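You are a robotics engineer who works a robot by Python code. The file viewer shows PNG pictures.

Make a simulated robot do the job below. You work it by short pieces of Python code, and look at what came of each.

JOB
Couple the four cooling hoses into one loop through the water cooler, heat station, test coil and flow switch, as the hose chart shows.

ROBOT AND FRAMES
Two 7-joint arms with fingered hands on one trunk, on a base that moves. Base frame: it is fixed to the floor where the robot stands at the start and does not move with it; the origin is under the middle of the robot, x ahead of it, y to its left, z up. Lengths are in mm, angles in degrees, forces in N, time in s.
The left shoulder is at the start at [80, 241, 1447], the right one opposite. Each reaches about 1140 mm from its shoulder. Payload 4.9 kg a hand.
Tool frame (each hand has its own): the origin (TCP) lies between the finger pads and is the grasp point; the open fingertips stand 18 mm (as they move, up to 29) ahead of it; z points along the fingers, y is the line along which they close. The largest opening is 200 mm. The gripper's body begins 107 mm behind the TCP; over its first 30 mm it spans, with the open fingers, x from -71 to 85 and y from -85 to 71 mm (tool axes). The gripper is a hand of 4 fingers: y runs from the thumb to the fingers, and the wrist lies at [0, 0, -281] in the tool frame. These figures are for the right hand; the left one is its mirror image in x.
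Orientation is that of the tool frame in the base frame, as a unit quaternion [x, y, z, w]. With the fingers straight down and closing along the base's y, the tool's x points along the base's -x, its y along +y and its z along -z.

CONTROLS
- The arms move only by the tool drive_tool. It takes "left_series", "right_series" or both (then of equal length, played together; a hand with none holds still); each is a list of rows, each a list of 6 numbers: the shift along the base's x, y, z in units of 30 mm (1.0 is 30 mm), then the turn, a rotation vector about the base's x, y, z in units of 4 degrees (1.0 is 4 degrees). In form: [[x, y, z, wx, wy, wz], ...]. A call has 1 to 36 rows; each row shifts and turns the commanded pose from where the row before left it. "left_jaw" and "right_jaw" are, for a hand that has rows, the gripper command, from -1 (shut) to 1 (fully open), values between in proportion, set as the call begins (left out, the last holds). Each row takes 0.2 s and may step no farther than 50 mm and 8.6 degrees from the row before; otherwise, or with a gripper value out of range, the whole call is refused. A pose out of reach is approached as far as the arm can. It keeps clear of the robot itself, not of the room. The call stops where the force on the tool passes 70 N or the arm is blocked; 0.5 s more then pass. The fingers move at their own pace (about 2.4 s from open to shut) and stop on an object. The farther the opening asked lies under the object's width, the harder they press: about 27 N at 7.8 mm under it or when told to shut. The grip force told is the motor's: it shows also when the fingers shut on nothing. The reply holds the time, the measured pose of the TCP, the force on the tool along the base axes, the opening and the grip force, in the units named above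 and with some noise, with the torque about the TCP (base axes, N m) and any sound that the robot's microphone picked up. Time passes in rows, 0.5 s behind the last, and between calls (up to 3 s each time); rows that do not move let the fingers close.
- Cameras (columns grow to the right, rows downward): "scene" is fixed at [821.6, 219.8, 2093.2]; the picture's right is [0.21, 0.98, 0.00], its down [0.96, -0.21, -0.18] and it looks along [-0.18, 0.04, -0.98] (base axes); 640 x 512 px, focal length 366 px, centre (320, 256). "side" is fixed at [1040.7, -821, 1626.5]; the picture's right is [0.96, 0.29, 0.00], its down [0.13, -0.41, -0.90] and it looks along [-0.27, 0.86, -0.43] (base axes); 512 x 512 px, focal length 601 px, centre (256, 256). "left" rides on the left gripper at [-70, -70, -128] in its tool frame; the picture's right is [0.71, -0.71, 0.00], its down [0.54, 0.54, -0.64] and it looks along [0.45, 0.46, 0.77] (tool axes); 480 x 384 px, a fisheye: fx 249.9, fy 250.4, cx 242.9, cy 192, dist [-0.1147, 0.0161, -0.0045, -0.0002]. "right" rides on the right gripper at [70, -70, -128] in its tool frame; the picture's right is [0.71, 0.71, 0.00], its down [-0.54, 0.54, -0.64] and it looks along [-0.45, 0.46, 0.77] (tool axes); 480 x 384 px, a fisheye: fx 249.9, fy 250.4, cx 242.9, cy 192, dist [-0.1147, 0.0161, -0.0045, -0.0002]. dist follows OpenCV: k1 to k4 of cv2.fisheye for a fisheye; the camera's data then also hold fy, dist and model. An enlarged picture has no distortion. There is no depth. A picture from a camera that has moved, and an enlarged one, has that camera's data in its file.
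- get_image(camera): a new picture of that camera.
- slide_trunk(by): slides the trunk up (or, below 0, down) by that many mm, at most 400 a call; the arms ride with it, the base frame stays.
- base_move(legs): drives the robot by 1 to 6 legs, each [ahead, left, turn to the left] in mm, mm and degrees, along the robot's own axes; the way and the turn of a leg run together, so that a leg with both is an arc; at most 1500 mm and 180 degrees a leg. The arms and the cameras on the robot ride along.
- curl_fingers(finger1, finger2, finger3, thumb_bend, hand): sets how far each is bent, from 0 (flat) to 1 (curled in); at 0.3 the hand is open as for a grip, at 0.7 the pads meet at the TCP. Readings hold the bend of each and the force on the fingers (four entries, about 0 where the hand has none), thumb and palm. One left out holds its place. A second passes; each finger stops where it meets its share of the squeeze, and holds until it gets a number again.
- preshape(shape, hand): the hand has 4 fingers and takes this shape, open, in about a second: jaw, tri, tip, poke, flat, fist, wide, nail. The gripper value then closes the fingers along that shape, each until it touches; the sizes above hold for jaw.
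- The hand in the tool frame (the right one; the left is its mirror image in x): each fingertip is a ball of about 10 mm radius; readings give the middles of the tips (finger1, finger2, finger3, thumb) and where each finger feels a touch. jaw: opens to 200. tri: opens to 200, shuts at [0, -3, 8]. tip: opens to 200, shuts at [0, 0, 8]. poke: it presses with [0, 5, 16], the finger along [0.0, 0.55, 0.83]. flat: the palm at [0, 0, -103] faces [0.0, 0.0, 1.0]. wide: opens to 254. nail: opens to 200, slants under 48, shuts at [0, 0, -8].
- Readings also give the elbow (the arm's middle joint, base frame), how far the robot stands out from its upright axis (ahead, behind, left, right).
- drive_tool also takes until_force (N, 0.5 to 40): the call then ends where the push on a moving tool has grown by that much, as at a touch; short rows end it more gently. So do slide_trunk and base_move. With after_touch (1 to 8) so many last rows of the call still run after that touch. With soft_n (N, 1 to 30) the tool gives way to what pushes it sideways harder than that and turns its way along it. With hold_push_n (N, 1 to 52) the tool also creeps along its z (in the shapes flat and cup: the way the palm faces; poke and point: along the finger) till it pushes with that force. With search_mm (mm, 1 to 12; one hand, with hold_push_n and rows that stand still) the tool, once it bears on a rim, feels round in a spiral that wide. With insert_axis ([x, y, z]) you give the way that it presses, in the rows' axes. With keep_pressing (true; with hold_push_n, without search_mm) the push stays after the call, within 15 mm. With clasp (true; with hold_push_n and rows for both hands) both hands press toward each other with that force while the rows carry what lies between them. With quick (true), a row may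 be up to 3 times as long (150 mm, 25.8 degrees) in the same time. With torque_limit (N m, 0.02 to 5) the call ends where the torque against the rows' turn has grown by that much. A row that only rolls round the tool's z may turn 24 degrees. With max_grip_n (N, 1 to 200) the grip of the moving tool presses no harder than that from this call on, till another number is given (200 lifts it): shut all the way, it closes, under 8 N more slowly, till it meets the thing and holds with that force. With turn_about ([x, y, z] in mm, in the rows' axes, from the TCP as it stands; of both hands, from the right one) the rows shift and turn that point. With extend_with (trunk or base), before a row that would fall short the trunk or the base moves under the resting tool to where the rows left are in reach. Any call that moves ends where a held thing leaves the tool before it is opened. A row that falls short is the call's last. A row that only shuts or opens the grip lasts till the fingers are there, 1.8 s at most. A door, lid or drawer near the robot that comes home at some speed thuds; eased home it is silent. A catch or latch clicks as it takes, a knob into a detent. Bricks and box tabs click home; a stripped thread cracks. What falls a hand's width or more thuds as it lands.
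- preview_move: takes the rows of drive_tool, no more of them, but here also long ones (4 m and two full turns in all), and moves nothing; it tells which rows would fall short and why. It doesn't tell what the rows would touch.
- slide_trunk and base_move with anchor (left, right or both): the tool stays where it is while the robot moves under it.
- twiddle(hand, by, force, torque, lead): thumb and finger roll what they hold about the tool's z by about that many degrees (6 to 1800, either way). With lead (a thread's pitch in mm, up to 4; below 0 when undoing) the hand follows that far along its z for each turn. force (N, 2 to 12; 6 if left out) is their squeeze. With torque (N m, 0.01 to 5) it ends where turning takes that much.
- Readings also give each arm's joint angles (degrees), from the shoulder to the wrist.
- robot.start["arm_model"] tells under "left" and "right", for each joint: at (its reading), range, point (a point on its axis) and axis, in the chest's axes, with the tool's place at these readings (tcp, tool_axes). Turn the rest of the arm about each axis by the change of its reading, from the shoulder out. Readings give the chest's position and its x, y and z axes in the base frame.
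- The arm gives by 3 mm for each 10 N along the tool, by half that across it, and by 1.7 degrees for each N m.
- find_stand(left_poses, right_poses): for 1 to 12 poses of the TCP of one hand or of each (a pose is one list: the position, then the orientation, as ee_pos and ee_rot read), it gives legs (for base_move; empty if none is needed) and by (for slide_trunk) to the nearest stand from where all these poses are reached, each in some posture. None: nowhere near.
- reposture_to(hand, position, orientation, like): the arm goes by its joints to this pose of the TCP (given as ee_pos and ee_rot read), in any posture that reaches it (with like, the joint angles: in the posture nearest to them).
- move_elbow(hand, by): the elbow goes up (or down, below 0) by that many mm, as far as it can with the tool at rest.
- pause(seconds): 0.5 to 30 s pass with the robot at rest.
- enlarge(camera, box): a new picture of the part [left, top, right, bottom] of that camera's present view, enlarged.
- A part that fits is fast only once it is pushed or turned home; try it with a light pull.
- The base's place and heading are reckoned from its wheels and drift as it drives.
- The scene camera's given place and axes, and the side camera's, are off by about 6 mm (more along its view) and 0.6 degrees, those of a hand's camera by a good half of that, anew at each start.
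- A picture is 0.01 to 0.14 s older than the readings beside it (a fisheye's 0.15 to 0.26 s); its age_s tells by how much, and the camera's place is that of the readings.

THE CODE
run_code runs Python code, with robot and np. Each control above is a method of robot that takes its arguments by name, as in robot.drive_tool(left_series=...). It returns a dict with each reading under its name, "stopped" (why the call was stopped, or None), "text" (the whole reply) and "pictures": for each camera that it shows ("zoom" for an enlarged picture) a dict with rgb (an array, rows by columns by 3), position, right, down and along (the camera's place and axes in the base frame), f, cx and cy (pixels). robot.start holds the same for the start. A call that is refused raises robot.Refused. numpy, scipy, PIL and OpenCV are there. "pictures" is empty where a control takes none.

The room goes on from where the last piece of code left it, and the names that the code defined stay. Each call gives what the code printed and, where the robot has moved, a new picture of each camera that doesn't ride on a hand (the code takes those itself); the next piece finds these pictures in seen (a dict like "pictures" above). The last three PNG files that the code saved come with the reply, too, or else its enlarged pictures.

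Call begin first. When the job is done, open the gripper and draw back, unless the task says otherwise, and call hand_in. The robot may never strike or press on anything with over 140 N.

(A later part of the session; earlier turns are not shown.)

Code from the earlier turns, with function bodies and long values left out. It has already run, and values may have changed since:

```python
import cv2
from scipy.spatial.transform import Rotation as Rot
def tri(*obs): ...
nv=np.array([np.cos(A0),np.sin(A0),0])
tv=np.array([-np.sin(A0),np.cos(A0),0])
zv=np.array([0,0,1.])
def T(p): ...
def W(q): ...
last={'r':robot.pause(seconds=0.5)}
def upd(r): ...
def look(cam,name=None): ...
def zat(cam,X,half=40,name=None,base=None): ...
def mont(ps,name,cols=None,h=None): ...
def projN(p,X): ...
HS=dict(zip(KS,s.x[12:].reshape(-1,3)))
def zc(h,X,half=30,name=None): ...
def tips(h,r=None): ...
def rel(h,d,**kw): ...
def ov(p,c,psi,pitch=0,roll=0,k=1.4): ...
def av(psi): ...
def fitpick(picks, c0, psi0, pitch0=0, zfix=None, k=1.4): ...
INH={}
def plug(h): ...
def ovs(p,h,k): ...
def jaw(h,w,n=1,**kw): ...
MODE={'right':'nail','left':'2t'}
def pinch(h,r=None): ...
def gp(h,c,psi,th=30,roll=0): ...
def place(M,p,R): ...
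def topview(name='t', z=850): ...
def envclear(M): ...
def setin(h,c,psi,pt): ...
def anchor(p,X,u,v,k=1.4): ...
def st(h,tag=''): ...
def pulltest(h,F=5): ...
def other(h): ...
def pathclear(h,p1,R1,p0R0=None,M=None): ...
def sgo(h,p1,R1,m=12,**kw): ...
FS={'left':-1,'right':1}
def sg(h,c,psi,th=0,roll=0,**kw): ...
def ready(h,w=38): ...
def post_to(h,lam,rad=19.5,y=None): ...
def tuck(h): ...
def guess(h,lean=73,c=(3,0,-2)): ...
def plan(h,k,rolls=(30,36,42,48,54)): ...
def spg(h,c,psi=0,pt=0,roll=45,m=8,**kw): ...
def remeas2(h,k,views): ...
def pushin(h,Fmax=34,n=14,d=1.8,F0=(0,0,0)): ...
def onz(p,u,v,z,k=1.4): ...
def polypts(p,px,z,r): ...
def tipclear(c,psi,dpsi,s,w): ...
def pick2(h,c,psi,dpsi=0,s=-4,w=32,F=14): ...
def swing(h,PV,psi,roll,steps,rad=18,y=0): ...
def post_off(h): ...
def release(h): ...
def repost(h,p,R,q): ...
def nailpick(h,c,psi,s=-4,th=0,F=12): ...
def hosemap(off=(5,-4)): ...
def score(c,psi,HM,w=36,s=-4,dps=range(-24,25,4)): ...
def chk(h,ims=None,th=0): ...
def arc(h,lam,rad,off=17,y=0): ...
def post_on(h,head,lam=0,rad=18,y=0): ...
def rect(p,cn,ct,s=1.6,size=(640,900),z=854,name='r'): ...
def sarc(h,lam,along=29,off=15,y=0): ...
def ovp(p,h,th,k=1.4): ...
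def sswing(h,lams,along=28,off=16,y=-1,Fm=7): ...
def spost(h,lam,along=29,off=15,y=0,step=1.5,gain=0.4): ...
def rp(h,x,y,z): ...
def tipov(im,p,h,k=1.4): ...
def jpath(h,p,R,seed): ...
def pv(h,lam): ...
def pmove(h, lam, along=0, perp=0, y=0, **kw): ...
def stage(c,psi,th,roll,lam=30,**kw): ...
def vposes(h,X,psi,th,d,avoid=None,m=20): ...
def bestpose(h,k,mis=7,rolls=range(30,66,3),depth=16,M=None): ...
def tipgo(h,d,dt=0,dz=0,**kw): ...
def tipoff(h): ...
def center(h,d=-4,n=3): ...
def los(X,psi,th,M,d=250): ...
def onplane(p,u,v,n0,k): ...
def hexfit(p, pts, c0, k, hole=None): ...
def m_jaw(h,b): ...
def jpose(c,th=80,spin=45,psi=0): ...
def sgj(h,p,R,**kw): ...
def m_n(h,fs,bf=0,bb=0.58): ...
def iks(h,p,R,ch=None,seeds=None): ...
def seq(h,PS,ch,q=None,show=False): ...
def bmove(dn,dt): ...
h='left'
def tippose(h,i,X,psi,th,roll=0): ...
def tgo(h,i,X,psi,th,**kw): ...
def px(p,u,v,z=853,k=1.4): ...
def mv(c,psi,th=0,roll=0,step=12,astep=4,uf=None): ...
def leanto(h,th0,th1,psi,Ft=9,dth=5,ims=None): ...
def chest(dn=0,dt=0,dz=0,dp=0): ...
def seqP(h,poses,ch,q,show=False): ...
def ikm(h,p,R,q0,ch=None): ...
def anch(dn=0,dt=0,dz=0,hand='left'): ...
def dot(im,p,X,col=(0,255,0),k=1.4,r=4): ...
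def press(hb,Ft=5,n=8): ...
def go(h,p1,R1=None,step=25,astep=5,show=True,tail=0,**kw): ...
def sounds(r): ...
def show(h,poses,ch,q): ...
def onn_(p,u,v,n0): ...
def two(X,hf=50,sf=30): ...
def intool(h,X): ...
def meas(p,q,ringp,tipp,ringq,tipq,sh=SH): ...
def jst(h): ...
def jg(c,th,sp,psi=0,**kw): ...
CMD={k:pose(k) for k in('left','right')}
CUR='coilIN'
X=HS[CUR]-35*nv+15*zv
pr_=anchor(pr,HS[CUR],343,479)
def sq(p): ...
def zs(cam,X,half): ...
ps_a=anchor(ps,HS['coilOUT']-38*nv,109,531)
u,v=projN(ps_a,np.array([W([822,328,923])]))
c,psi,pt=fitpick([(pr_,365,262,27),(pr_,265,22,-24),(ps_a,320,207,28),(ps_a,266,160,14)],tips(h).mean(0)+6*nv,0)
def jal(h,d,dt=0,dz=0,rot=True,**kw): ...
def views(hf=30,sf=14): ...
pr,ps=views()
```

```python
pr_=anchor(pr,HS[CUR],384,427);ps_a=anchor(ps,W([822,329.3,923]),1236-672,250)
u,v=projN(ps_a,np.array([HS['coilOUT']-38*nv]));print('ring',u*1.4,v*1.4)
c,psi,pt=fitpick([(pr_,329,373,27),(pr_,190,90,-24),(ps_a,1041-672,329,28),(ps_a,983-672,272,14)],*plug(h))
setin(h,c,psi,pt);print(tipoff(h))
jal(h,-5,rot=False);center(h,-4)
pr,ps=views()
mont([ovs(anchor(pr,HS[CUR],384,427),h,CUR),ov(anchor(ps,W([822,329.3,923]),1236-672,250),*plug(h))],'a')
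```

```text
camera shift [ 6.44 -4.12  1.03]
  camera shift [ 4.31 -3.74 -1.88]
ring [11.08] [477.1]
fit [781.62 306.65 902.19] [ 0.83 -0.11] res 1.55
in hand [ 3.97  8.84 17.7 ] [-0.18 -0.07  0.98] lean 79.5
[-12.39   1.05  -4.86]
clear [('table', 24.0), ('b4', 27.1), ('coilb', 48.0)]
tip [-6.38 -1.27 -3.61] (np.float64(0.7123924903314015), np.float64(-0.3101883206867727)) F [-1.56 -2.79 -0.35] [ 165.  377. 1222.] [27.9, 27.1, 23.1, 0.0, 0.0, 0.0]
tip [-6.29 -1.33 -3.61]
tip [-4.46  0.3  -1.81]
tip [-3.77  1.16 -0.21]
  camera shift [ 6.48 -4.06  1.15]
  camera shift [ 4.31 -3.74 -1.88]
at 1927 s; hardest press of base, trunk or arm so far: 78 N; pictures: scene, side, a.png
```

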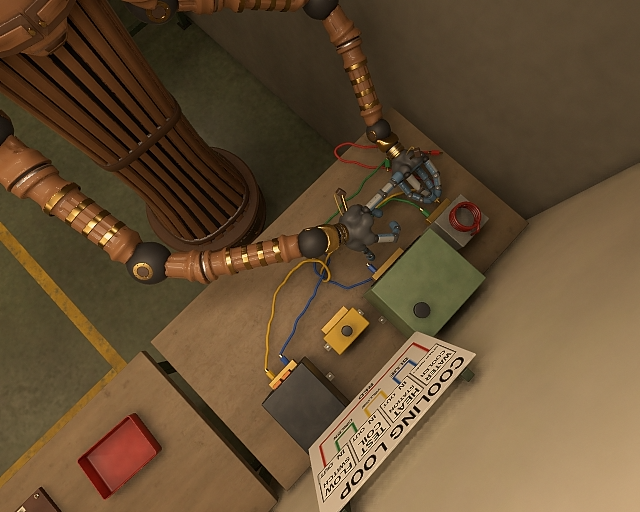

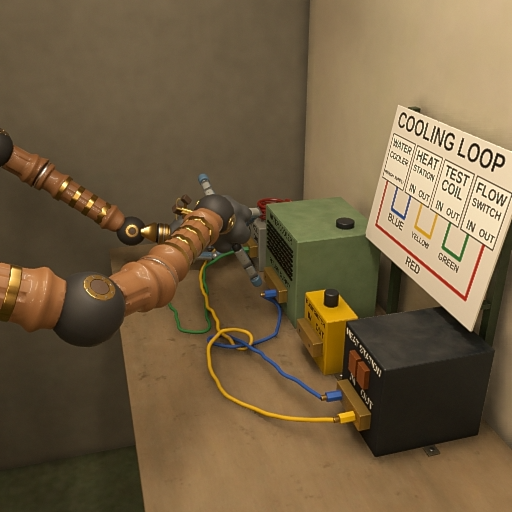

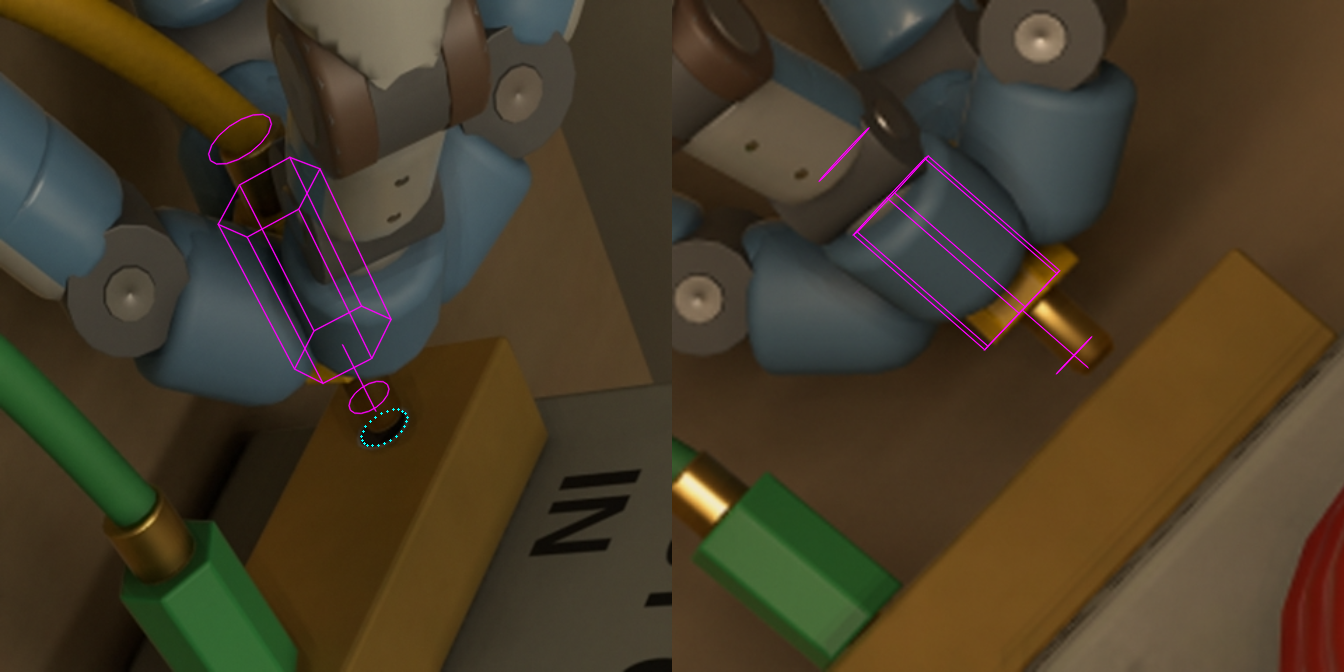

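```python
pr2=zc('right',HS[CUR]-5*nv,14);ps2=zs('scene',HS[CUR]-5*nv,9);pl=zc(h,tips(h).mean(0),50)
mont([cv2.resize(x['rgb'],(630,630)) for x in (pr2,ps2,pl)],'a')
```

```text
at 1927 s; hardest press of base, trunk or arm so far: 78 N; pictures: a.png
```

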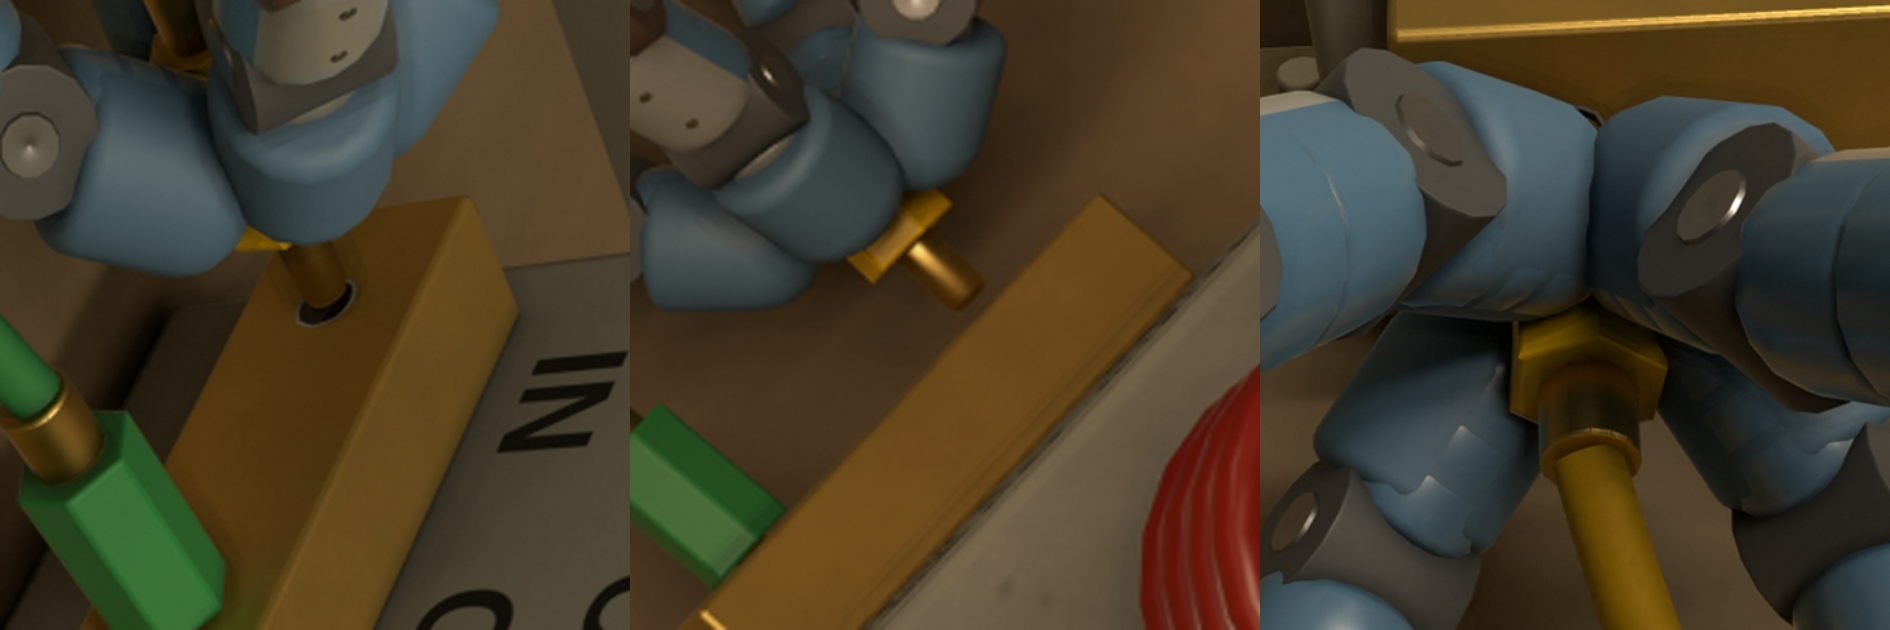

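```python
k=630/480
a=anchor(pr2,HS[CUR],326,303,k=k);b=anchor(ps2,HS['coilOUT']-1*nv,753-630,546,k=k)
Xt,rs=tri((a,327/k,293/k),(b,(968-630)/k,295/k));print(T(Xt-HS[CUR]),rs)
u,v=projN(b,np.array([W([822,328,923]),HS[CUR]]));print(u*k+630,v*k)
print(onplane(pl,1590-1260,455,T(plug(h)[0])[0]-24,k),onplane(pl,1588-1260,365,T(plug(h)[0])[0]-14,k),onplane(pl,1395-1260,42,820,k),onplane(pl,1598-1260,115,820,k),T(plug(h)[0]))
```

```text
camera shift [ 6.3  -3.87  1.22]
  camera shift [ 4.01 -5.68 -2.44]
[-4.17 -2.47  3.47] [0.49 0.49]
[1104.44  988.63] [192.63 311.17]
[766.14 305.38 912.53] [776.14 304.89 915.52] [820.   325.36 926.24] [820.   300.64 913.11] [790.14 305.17 907.44]
at 1927 s; hardest press of base, trunk or arm so far: 78 N; pictures: none, as the robot has not moved
```

```python
F0=T(upd(robot.pause(seconds=0.5))['left_mean force']);print(F0)
r=rel(h,[15,-0.3,-0.5],step=1,until_force=6,show=False);st(h,'in')
pr2=zc('right',HS[CUR]-5*nv,14);ps2=zs('scene',HS[CUR]-5*nv,9)
mont([cv2.resize(x['rgb'],(630,630)) for x in (pr2,ps2)],'a')
```

```text
[-1.26 -2.28 -0.28]
in depth 6.7 lat [0.1  0.19] F [-9.23 -0.8  -2.4 ] fing [27.9, 29.4, 24.8, 0.1, 0.0, 0.1] [2.8, 22.7, 7.9] [0.2, -8.2, 4.9]
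at 1932 s; hardest press of base, trunk or arm so far: 78 N; pictures: scene, side, a.png
```

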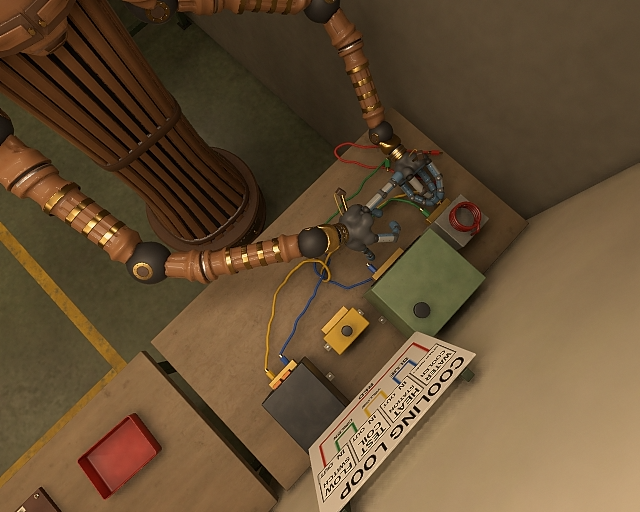

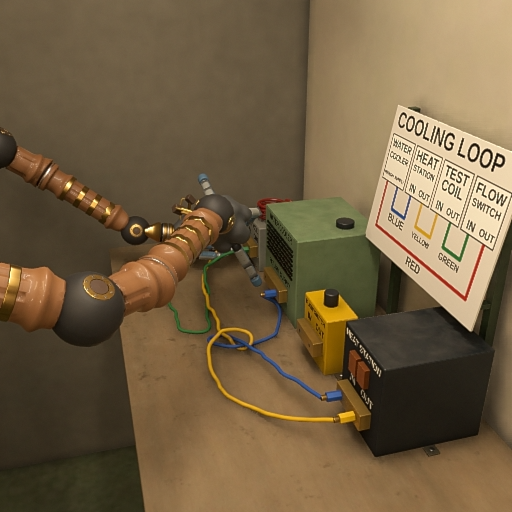

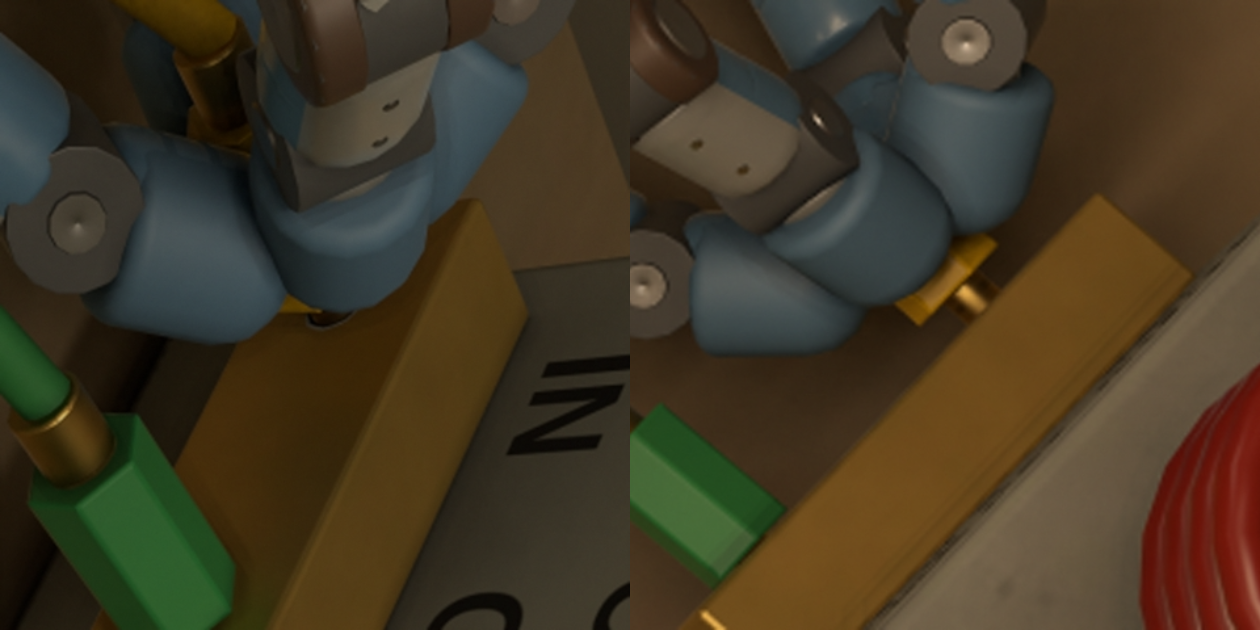

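```python
r=pushin(h,Fmax=30,n=10,F0=F0)
if 'snap' in r['text']: pulltest(h,7)
pr2=zc('right',HS[CUR]-5*nv,14);ps2=zs('scene',HS[CUR]-5*nv,9)
mont([cv2.resize(x['rgb'],(630,630)) for x in (pr2,ps2)],'a')
```

```text
0 depth 7.0 lat [0.28 0.46] F [-10.98  -2.05  -2.77] fing [27.6, 29.5, 25.0, 0.0, 0.1, 0.0] [2.8, 22.7, 7.9] [0.2, -8.2, 4.9]
1 depth 9.9 lat [ 0.26 -0.23] F [-15.48  -3.11  -1.47] fing [28.8, 29.3, 26.1, 0.0, 0.0, 0.0] [2.8, 22.7, 7.9] [0.2, -8.2, 4.9]
  >> ['heard: snap']
2 depth 11.6 lat [-0.29 -0.89] F [-13.45  -2.35  -0.55] fing [29.1, 29.1, 26.3, 0.0, 0.0, 0.0] [2.8, 22.7, 7.9] [0.2, -8.2, 4.9]
pull depth 11.5 lat [0.3  0.22] F [ 9.    0.97 -7.26] fing [0.1, 29.7, 24.4, 0.0, 0.0, 0.0] [2.8, 22.7, 7.9] [0.2, -8.2, 4.9]
at 1937 s; hardest press of base, trunk or arm so far: 78 N; pictures: scene, side, a.png
```

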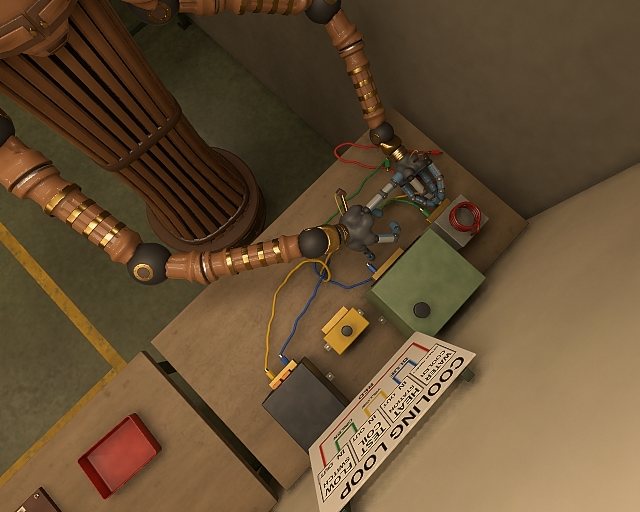

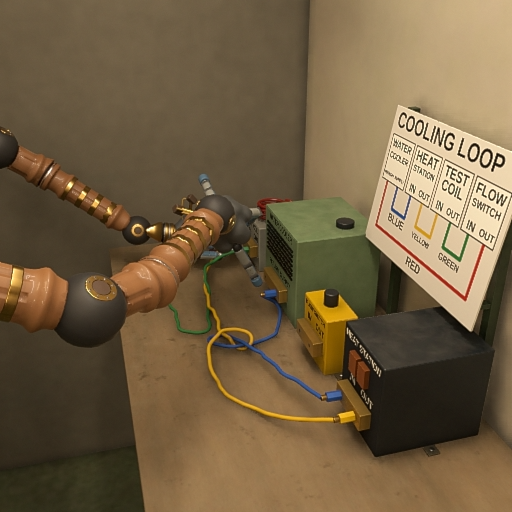

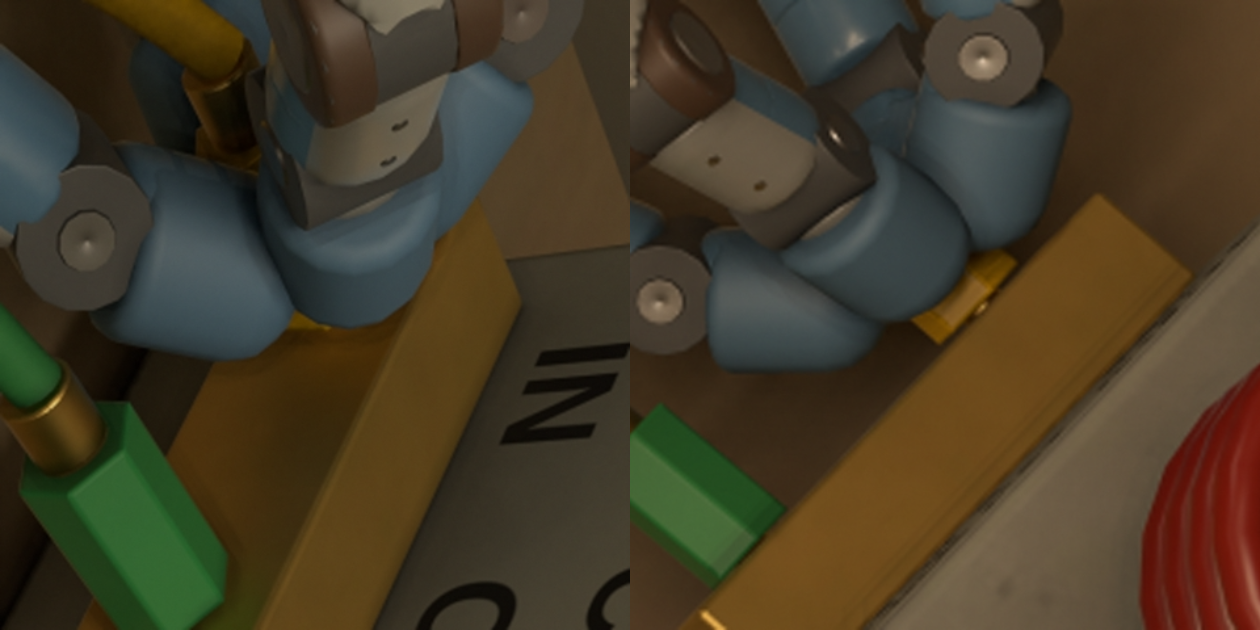

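```python
def toF(h,Ft,n=8):
    for i in range(n):
        Fn=T(last['r'].get(h+'_mean force',last['r'][h+'_ft_force']))[0]
        if abs(Fn-Ft)<2:break
        rel(h,[np.clip((Fn-Ft)*0.3,-3,3),0,0],step=1.5,tail=2,show=False)
    st(h,'toF')
toF(h,-19);ims=[zs('scene',HS[CUR]-5*nv,9)]
toF(h,-2)
jaw(h,46,5);jst(h)
rel(h,[-16,0,0],step=4,until_force=4,show=False);jst(h)
rel(h,[0,0,55],step=5,until_force=4,show=False);jst(h)
rel(h,[-50,-30,50],step=12,until_force=5)
ims.append(zs('scene',HS[CUR]-5*nv,9));ims.append(zc('right',HS[CUR]-15*nv,22))
mont([cv2.resize(x['rgb'],(630,630)) for x in ims],'a');topview('t')
```

```text
toF depth 14.8 lat [0.14 0.9 ] F [-18.05  -2.49  -0.04] fing [30.0, 29.7, 26.2, 0.0, 0.0, 0.0] [2.8, 22.7, 7.9] [0.2, -8.2, 4.9]
toF depth 14.2 lat [-0.07  1.19] F [-3.72  0.17 -5.23] fing [27.1, 30.0, 24.9, 0.0, 0.0, 0.1] [2.8, 22.7, 7.9] [0.2, -8.2, 4.9]
[0.0, 0.1, 0.0, 0.1, 0.1, 0.0] [[-33.4, -0.1, 7.8], [0.3, 33.2, 8.0], [32.9, 0.2, 7.7], [0.2, -33.1, 7.9]] ext [ 2.19 -0.32  1.27]
  >> ["stopped in row 4 (left hand): the force on the tool changed by as much as was asked; the commanded pose now lies on the row's line, as far along as the tool got"]
[0.0, 0.1, 0.0, 0.0, 0.0, 0.1] [[-33.4, -0.1, 7.8], [0.3, 33.2, 8.0], [34.8, 0.3, 8.8], [0.2, -33.1, 7.9]] ext [ 1.43 -1.29  1.6 ]
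[0.0, 0.0, 0.1, 0.0, 0.0, 0.0] [[-33.4, -0.1, 7.8], [0.3, 33.2, 8.0], [33.9, -0.2, 7.5], [0.2, -33.1, 7.9]] ext [ 0.42 -0.63  0.4 ]
left t 1956.6 pinch [ 743.95  271.12 1022.16] err [-1.   -0.43 -3.1 ] 0.1 F [-0.13 -1.11  0.5 ] elb [ 136.  418. 1313.] q [  76.   84. -124.   98.  -52.  -32.  -87.]
at 1957 s; hardest press of base, trunk or arm so far: 78 N; pictures: scene, side, a.png, t.png
```

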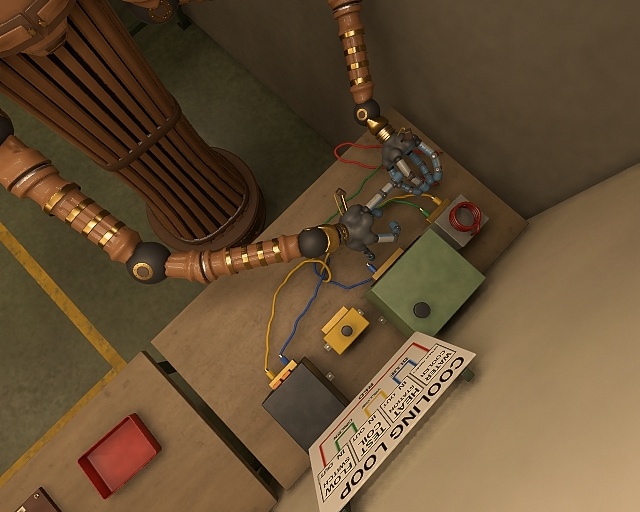

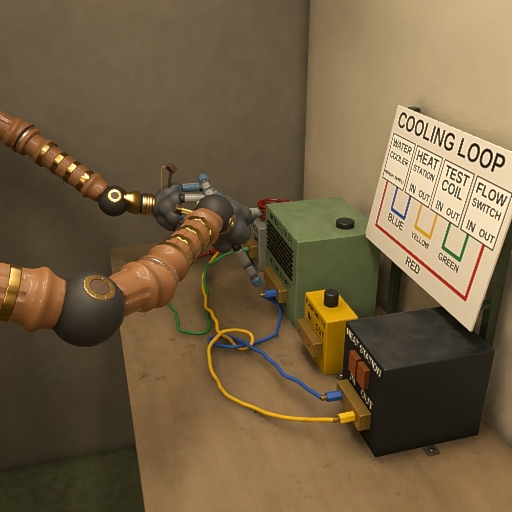

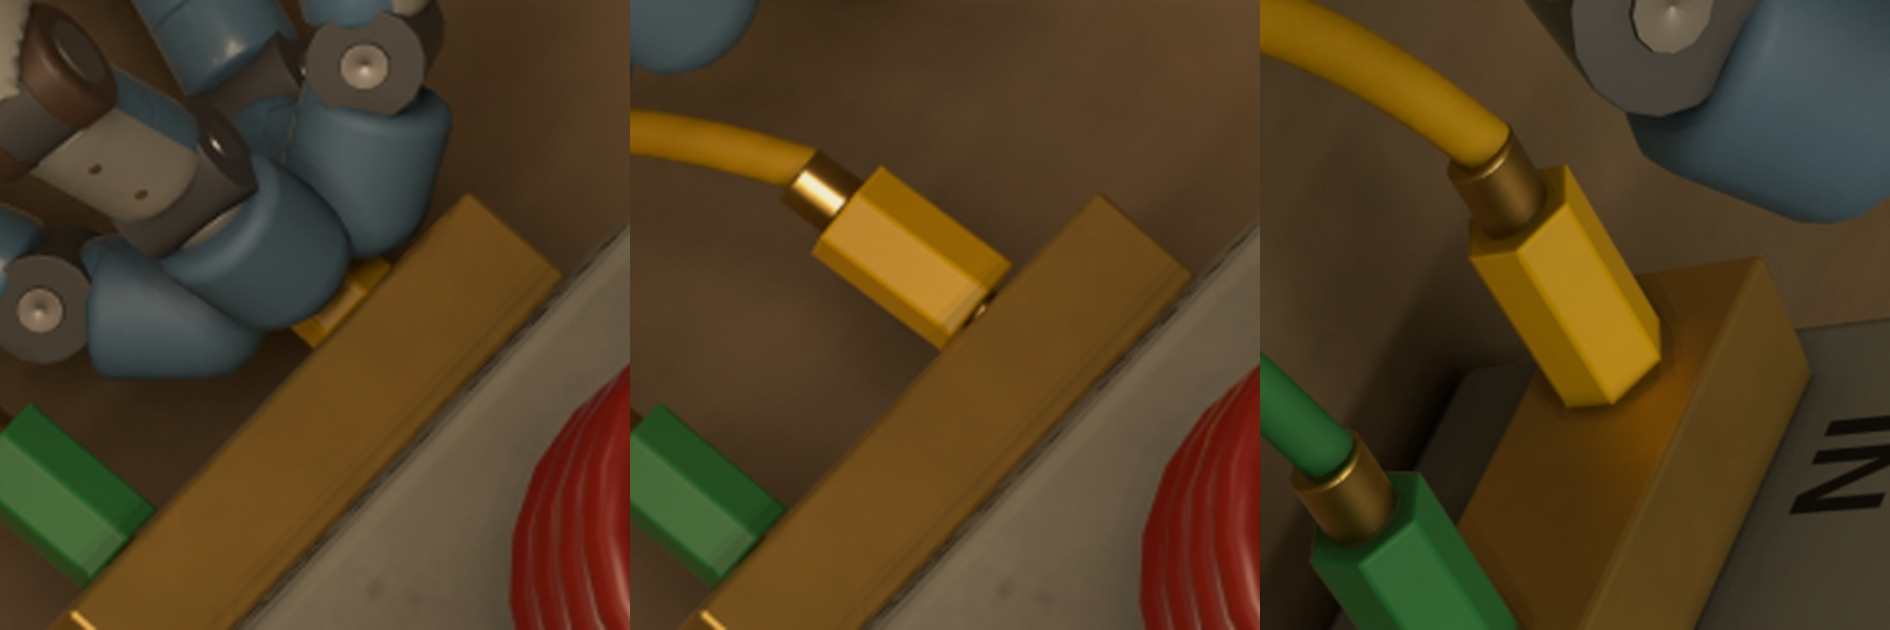

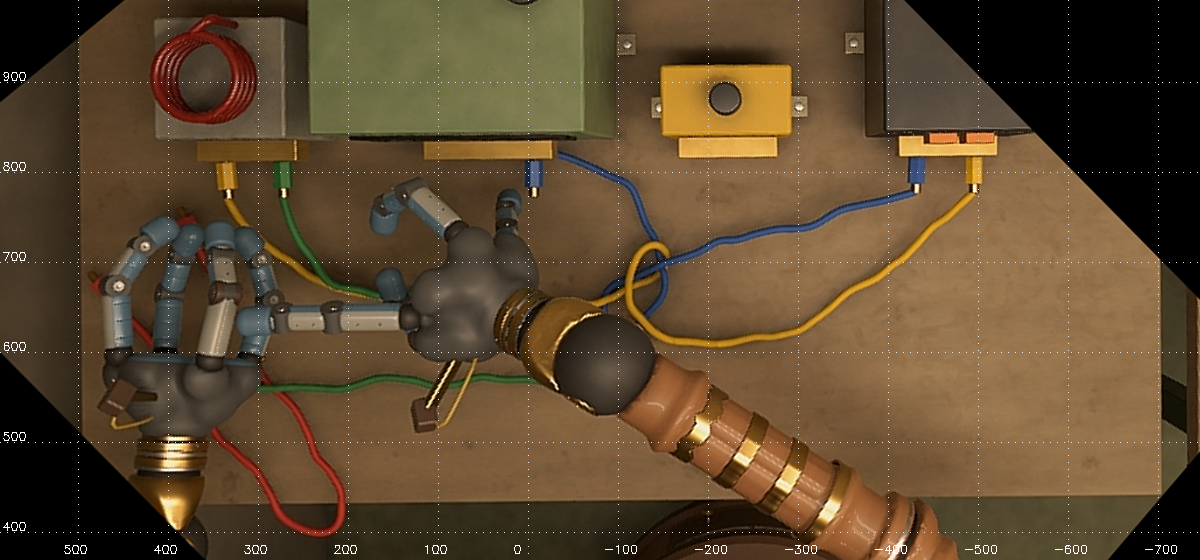

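```python
FS['right']=1
rel('right',[-80,-120,20],show=False)
p,R=tippose('right',0,W([605,-20,960]),60,-20);print(pathclear('right',p,R));q=jpath('right',p,R,[10,70,-80,90,80,-90,30])
sgo('right',p,R)
tgo('right',0,W([605,-20,900]),60,-20,step=10,tail=2)
pr=zc('right',W([600,-30,855]),70)
im=cv2.resize(pr['rgb'],(672,672));dot(im,pr,W([605,-20,853]),(255,0,0));dot(im,pr,tips('right')[0])
mont([im,cv2.resize(look('right')['rgb'],(840,672))],'a');topview('t')
```

```text
(('table', 96.4), np.float64(154.7))
[  -2.   74.  -83.   71.   77. -111.  102.] 0.01 [ 411. -434. 1267.] dev 78 clear 44.8 other 126
right t 1962.9 pinch [ 533.16 -137.21 1006.28] err [-3.57  1.05  0.84] 0.4 F [ 0.03 -0.14 -0.4 ] elb [ 419. -441. 1304.] q [  -1.   81.  -92.   74.   86. -105.  105.]
right t 1964.8 pinch [ 535.21 -138.43  946.58] err [-1.5  -0.17  1.14] 0.5 F [ 0.86 -0.32 -0.1 ] elb [ 416. -435. 1288.] q [ -2.  78. -97.  70.  85. -99. 103.]
at 1965 s; hardest press of base, trunk or arm so far: 78 N; pictures: scene, side, a.png, t.png
```

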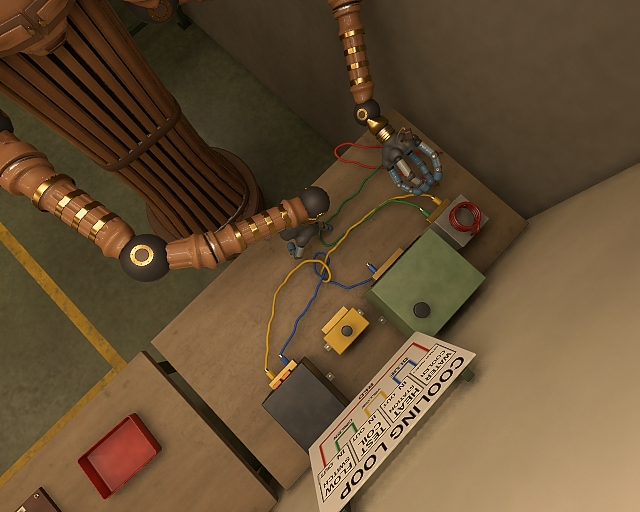

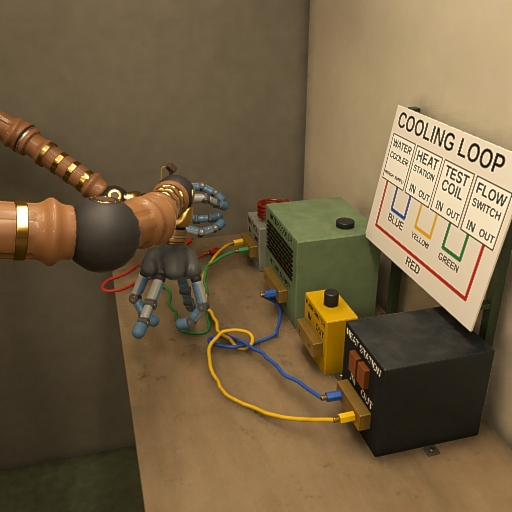

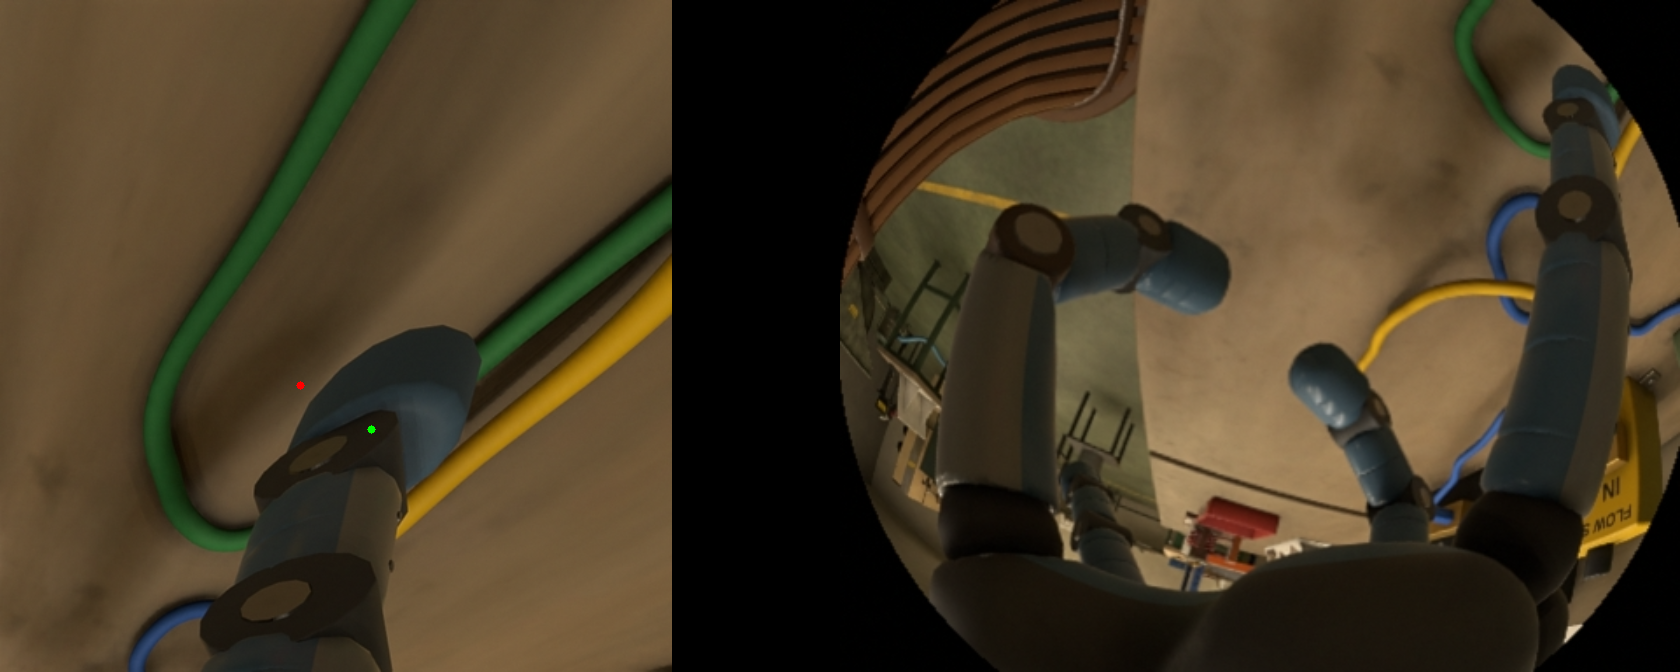

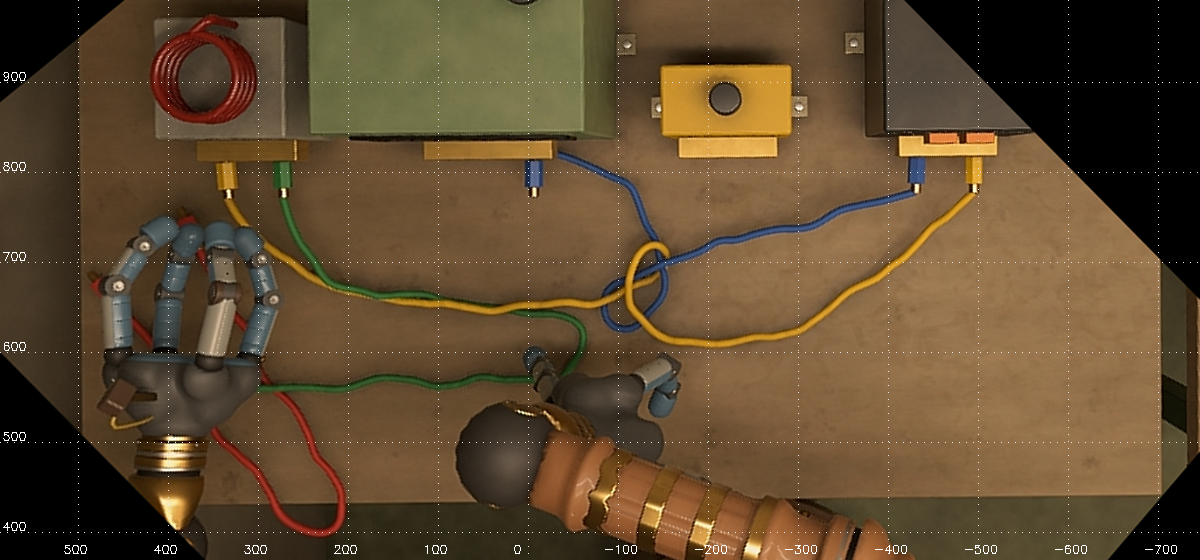

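```python
hb='right'
def touchdown(hh,d=20):
    r=rel(hh,[0,0,-d],step=1.5,until_force=1.5,show=False);print('down',T(tips(hh)[0]),T(tips(hh)[2]),r[hh+'_finger forces'])
tgo(hb,0,W([603,-22,872]),60,-20,step=6,show=False);touchdown(hb,20)
z0=T(CMD[hb][0])[2]
for d in ([-20,-35,0.5],[-25,-40,0],[-20,-35,0]):
    r=rel(hb,d,step=6,tail=1,show=False);print(T(tips(hb)[0]),r['right_finger forces'][0],T(r['right_ft_force']))
rel(hb,[8,10,50],step=10,show=False)
sg(hb,W([470,-480,1080]),90,0)
topview('t')
```

```text
>> ["stopped in row 12 (right hand): the force on the tool changed by as much as was asked; the commanded pose now lies on the row's line, as far along as the tool got"]
down [601.52 -20.82 858.57] [ 466.18 -255.47  956.08] [1.0, 0.0, 0.0, 0.1, 0.0, 0.1]
[582.54 -55.73 861.23] 0.0 [ 0.11 -0.19 -0.3 ]
[561.56 -85.03 865.7 ] 0.0 [1.83 2.63 0.5 ]
[ 534.92 -135.29  858.55] 1.4 [-0.27 -0.42  1.7 ]
right t 1980.1 pinch [ 468.32 -478.31 1081.6 ] err [-1.56  1.83  1.8 ] 0.2 F [-0.28  0.3   0.1 ] elb [ 259. -839. 1351.] q [ 56.  86. -92. 123.  85. -91.  66.]
at 1980 s; hardest press of base, trunk or arm so far: 78 N; pictures: scene, side, t.png
```

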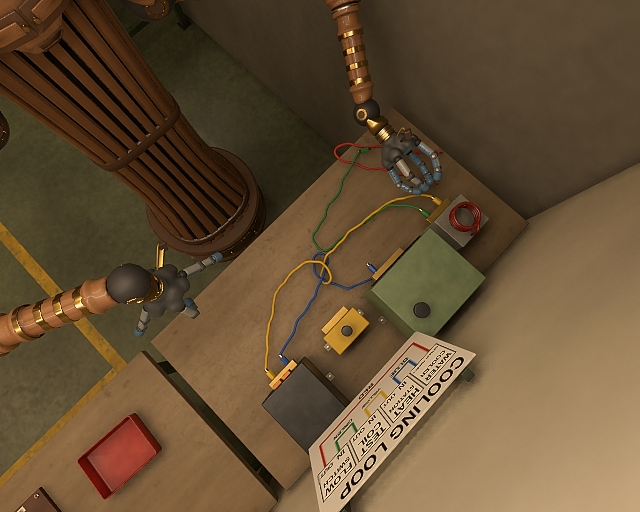

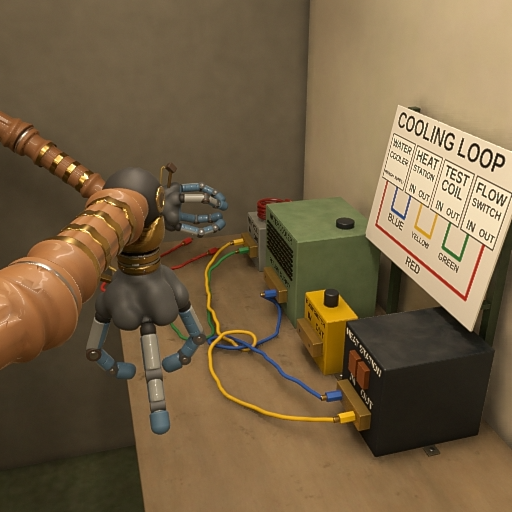

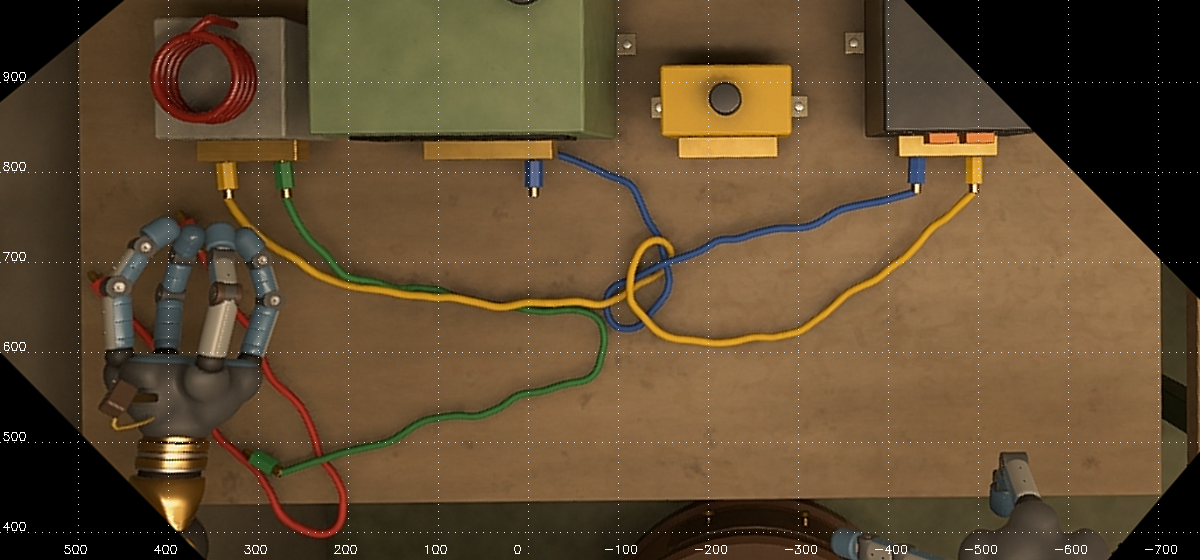

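```python
h='left';FS[h]=1
bmove(-150,0)
ready(h,34);MODE[h]='nail'
print(T(pinch(h)),last['r']['left_joint angles'])
p,R=gp(h,W([500,260,1000]),40,20);print(jpath(h,p,R,last['r']['left_joint angles']))
sg(h,W([520,260,1020]),20,40,0)
sg(h,W([483,288,915]),65,0,0,tail=2)
c=W([483,288,857]);psi=65
p1=zc(h,c,70);mont([ov(p1,c,psi,0),cv2.resize(look(h)['rgb'],(840,672))],'a')
```

```text
base [-250.39 -236.84] 31.8 None
[ 574.56  277.67 1025.33] [76.6, 82.6, -124.5, 96.8, -53.7, -31.6, -85.9]
[ 64.  55. -71.  95.  38. -98. -33.] 0.01 [  45.  313. 1147.] dev 153 clear 70.7 other 487
[ 63.58  55.24 -71.11  95.46  37.52 -98.28 -32.92]
left t 1998.2 pinch [ 519.51  260.94 1021.01] err [-0.49  0.71  1.33] 0.3 F [ 0.06 -0.28  0.2 ] elb [ -28.  342. 1134.] q [ 76.  54. -81. 108.  29. -78. -46.]
left t 2001.2 pinch [481.05 286.12 918.2 ] err [-1.71 -1.87  3.5 ] 0.4 F [-1.05 -0.15  0.9 ] elb [  64.  295. 1138.] q [  59.   54.  -64.   76.   48. -102.  -20.]
at 2001 s; hardest press of base, trunk or arm so far: 78 N; pictures: scene, side, a.png
```

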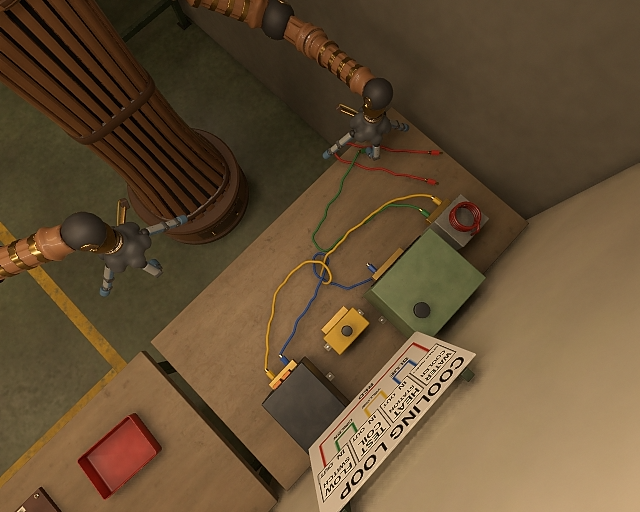

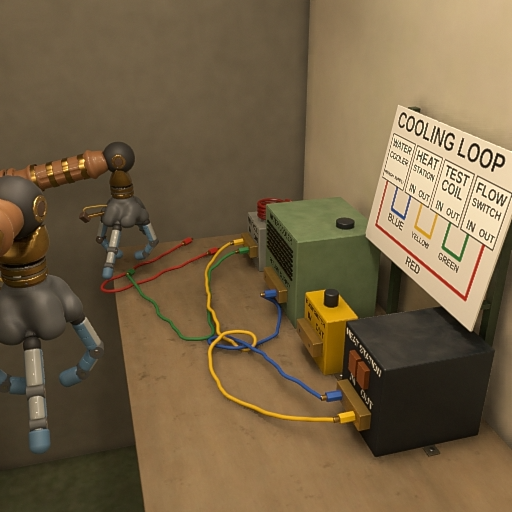

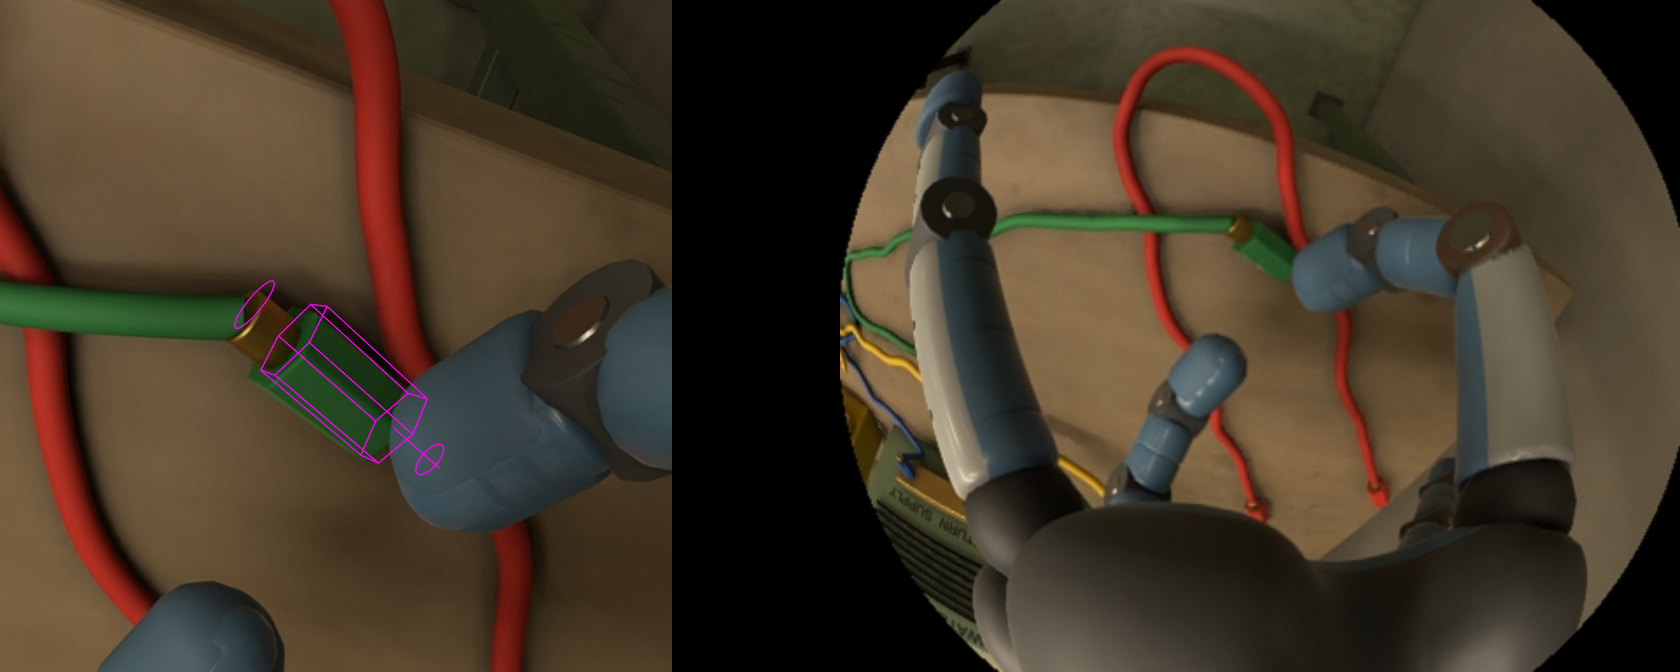

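```python
A_,B_,Rr=px(p1,238,317,857),px(p1,130,311,858),px(p1,42,308,858);print(A_,B_,Rr,px(p1,50,400,852),px(p1,20,240,852),px(p1,380,200,852))
d=A_-Rr;ps_i=np.degrees(np.arctan2(d[1],d[0]));L=np.linalg.norm(d[:2]);print(ps_i,L)
g=W(A_-d/L*17);g[2]=857
jaw(h,24,3,max_grip_n=200)
sg(h,g+[0,0,45],ps_i,-4,tail=2)
p1=zc(h,g,70);im=cv2.resize(p1['rgb'],(672,672))
y=av(ps_i+90);dot(im,p1,np.array([g,g+22*y,g-22*y,g+34*y,g-34*y]));mont([im,cv2.resize(look(h)['rgb'],(840,672))],'a');print([T(x).round() for x in tips(h)])
```

```text
[476.3 264.2 857. ] [481.4 244.7 858. ] [486.3 229.1 858. ] [509.2 233.1 852. ] [477.5 222.3 852. ] [448.6 282.3 852. ]
105.9022677348018 36.49671218068827
left t 2004.6 pinch [478.06 246.47 904.77] err [-2.42 -1.35  2.78] 0.2 F [0.52 0.26 0.  ] elb [  60.  258. 1096.] q [  56.   47.  -56.   80.   43. -104.   20.]
[array([518., 108., 920.]), array([499., 252., 905.]), array([439., 385., 898.]), array([458., 240., 905.])]
at 2005 s; hardest press of base, trunk or arm so far: 78 N; pictures: scene, side, a.png
```

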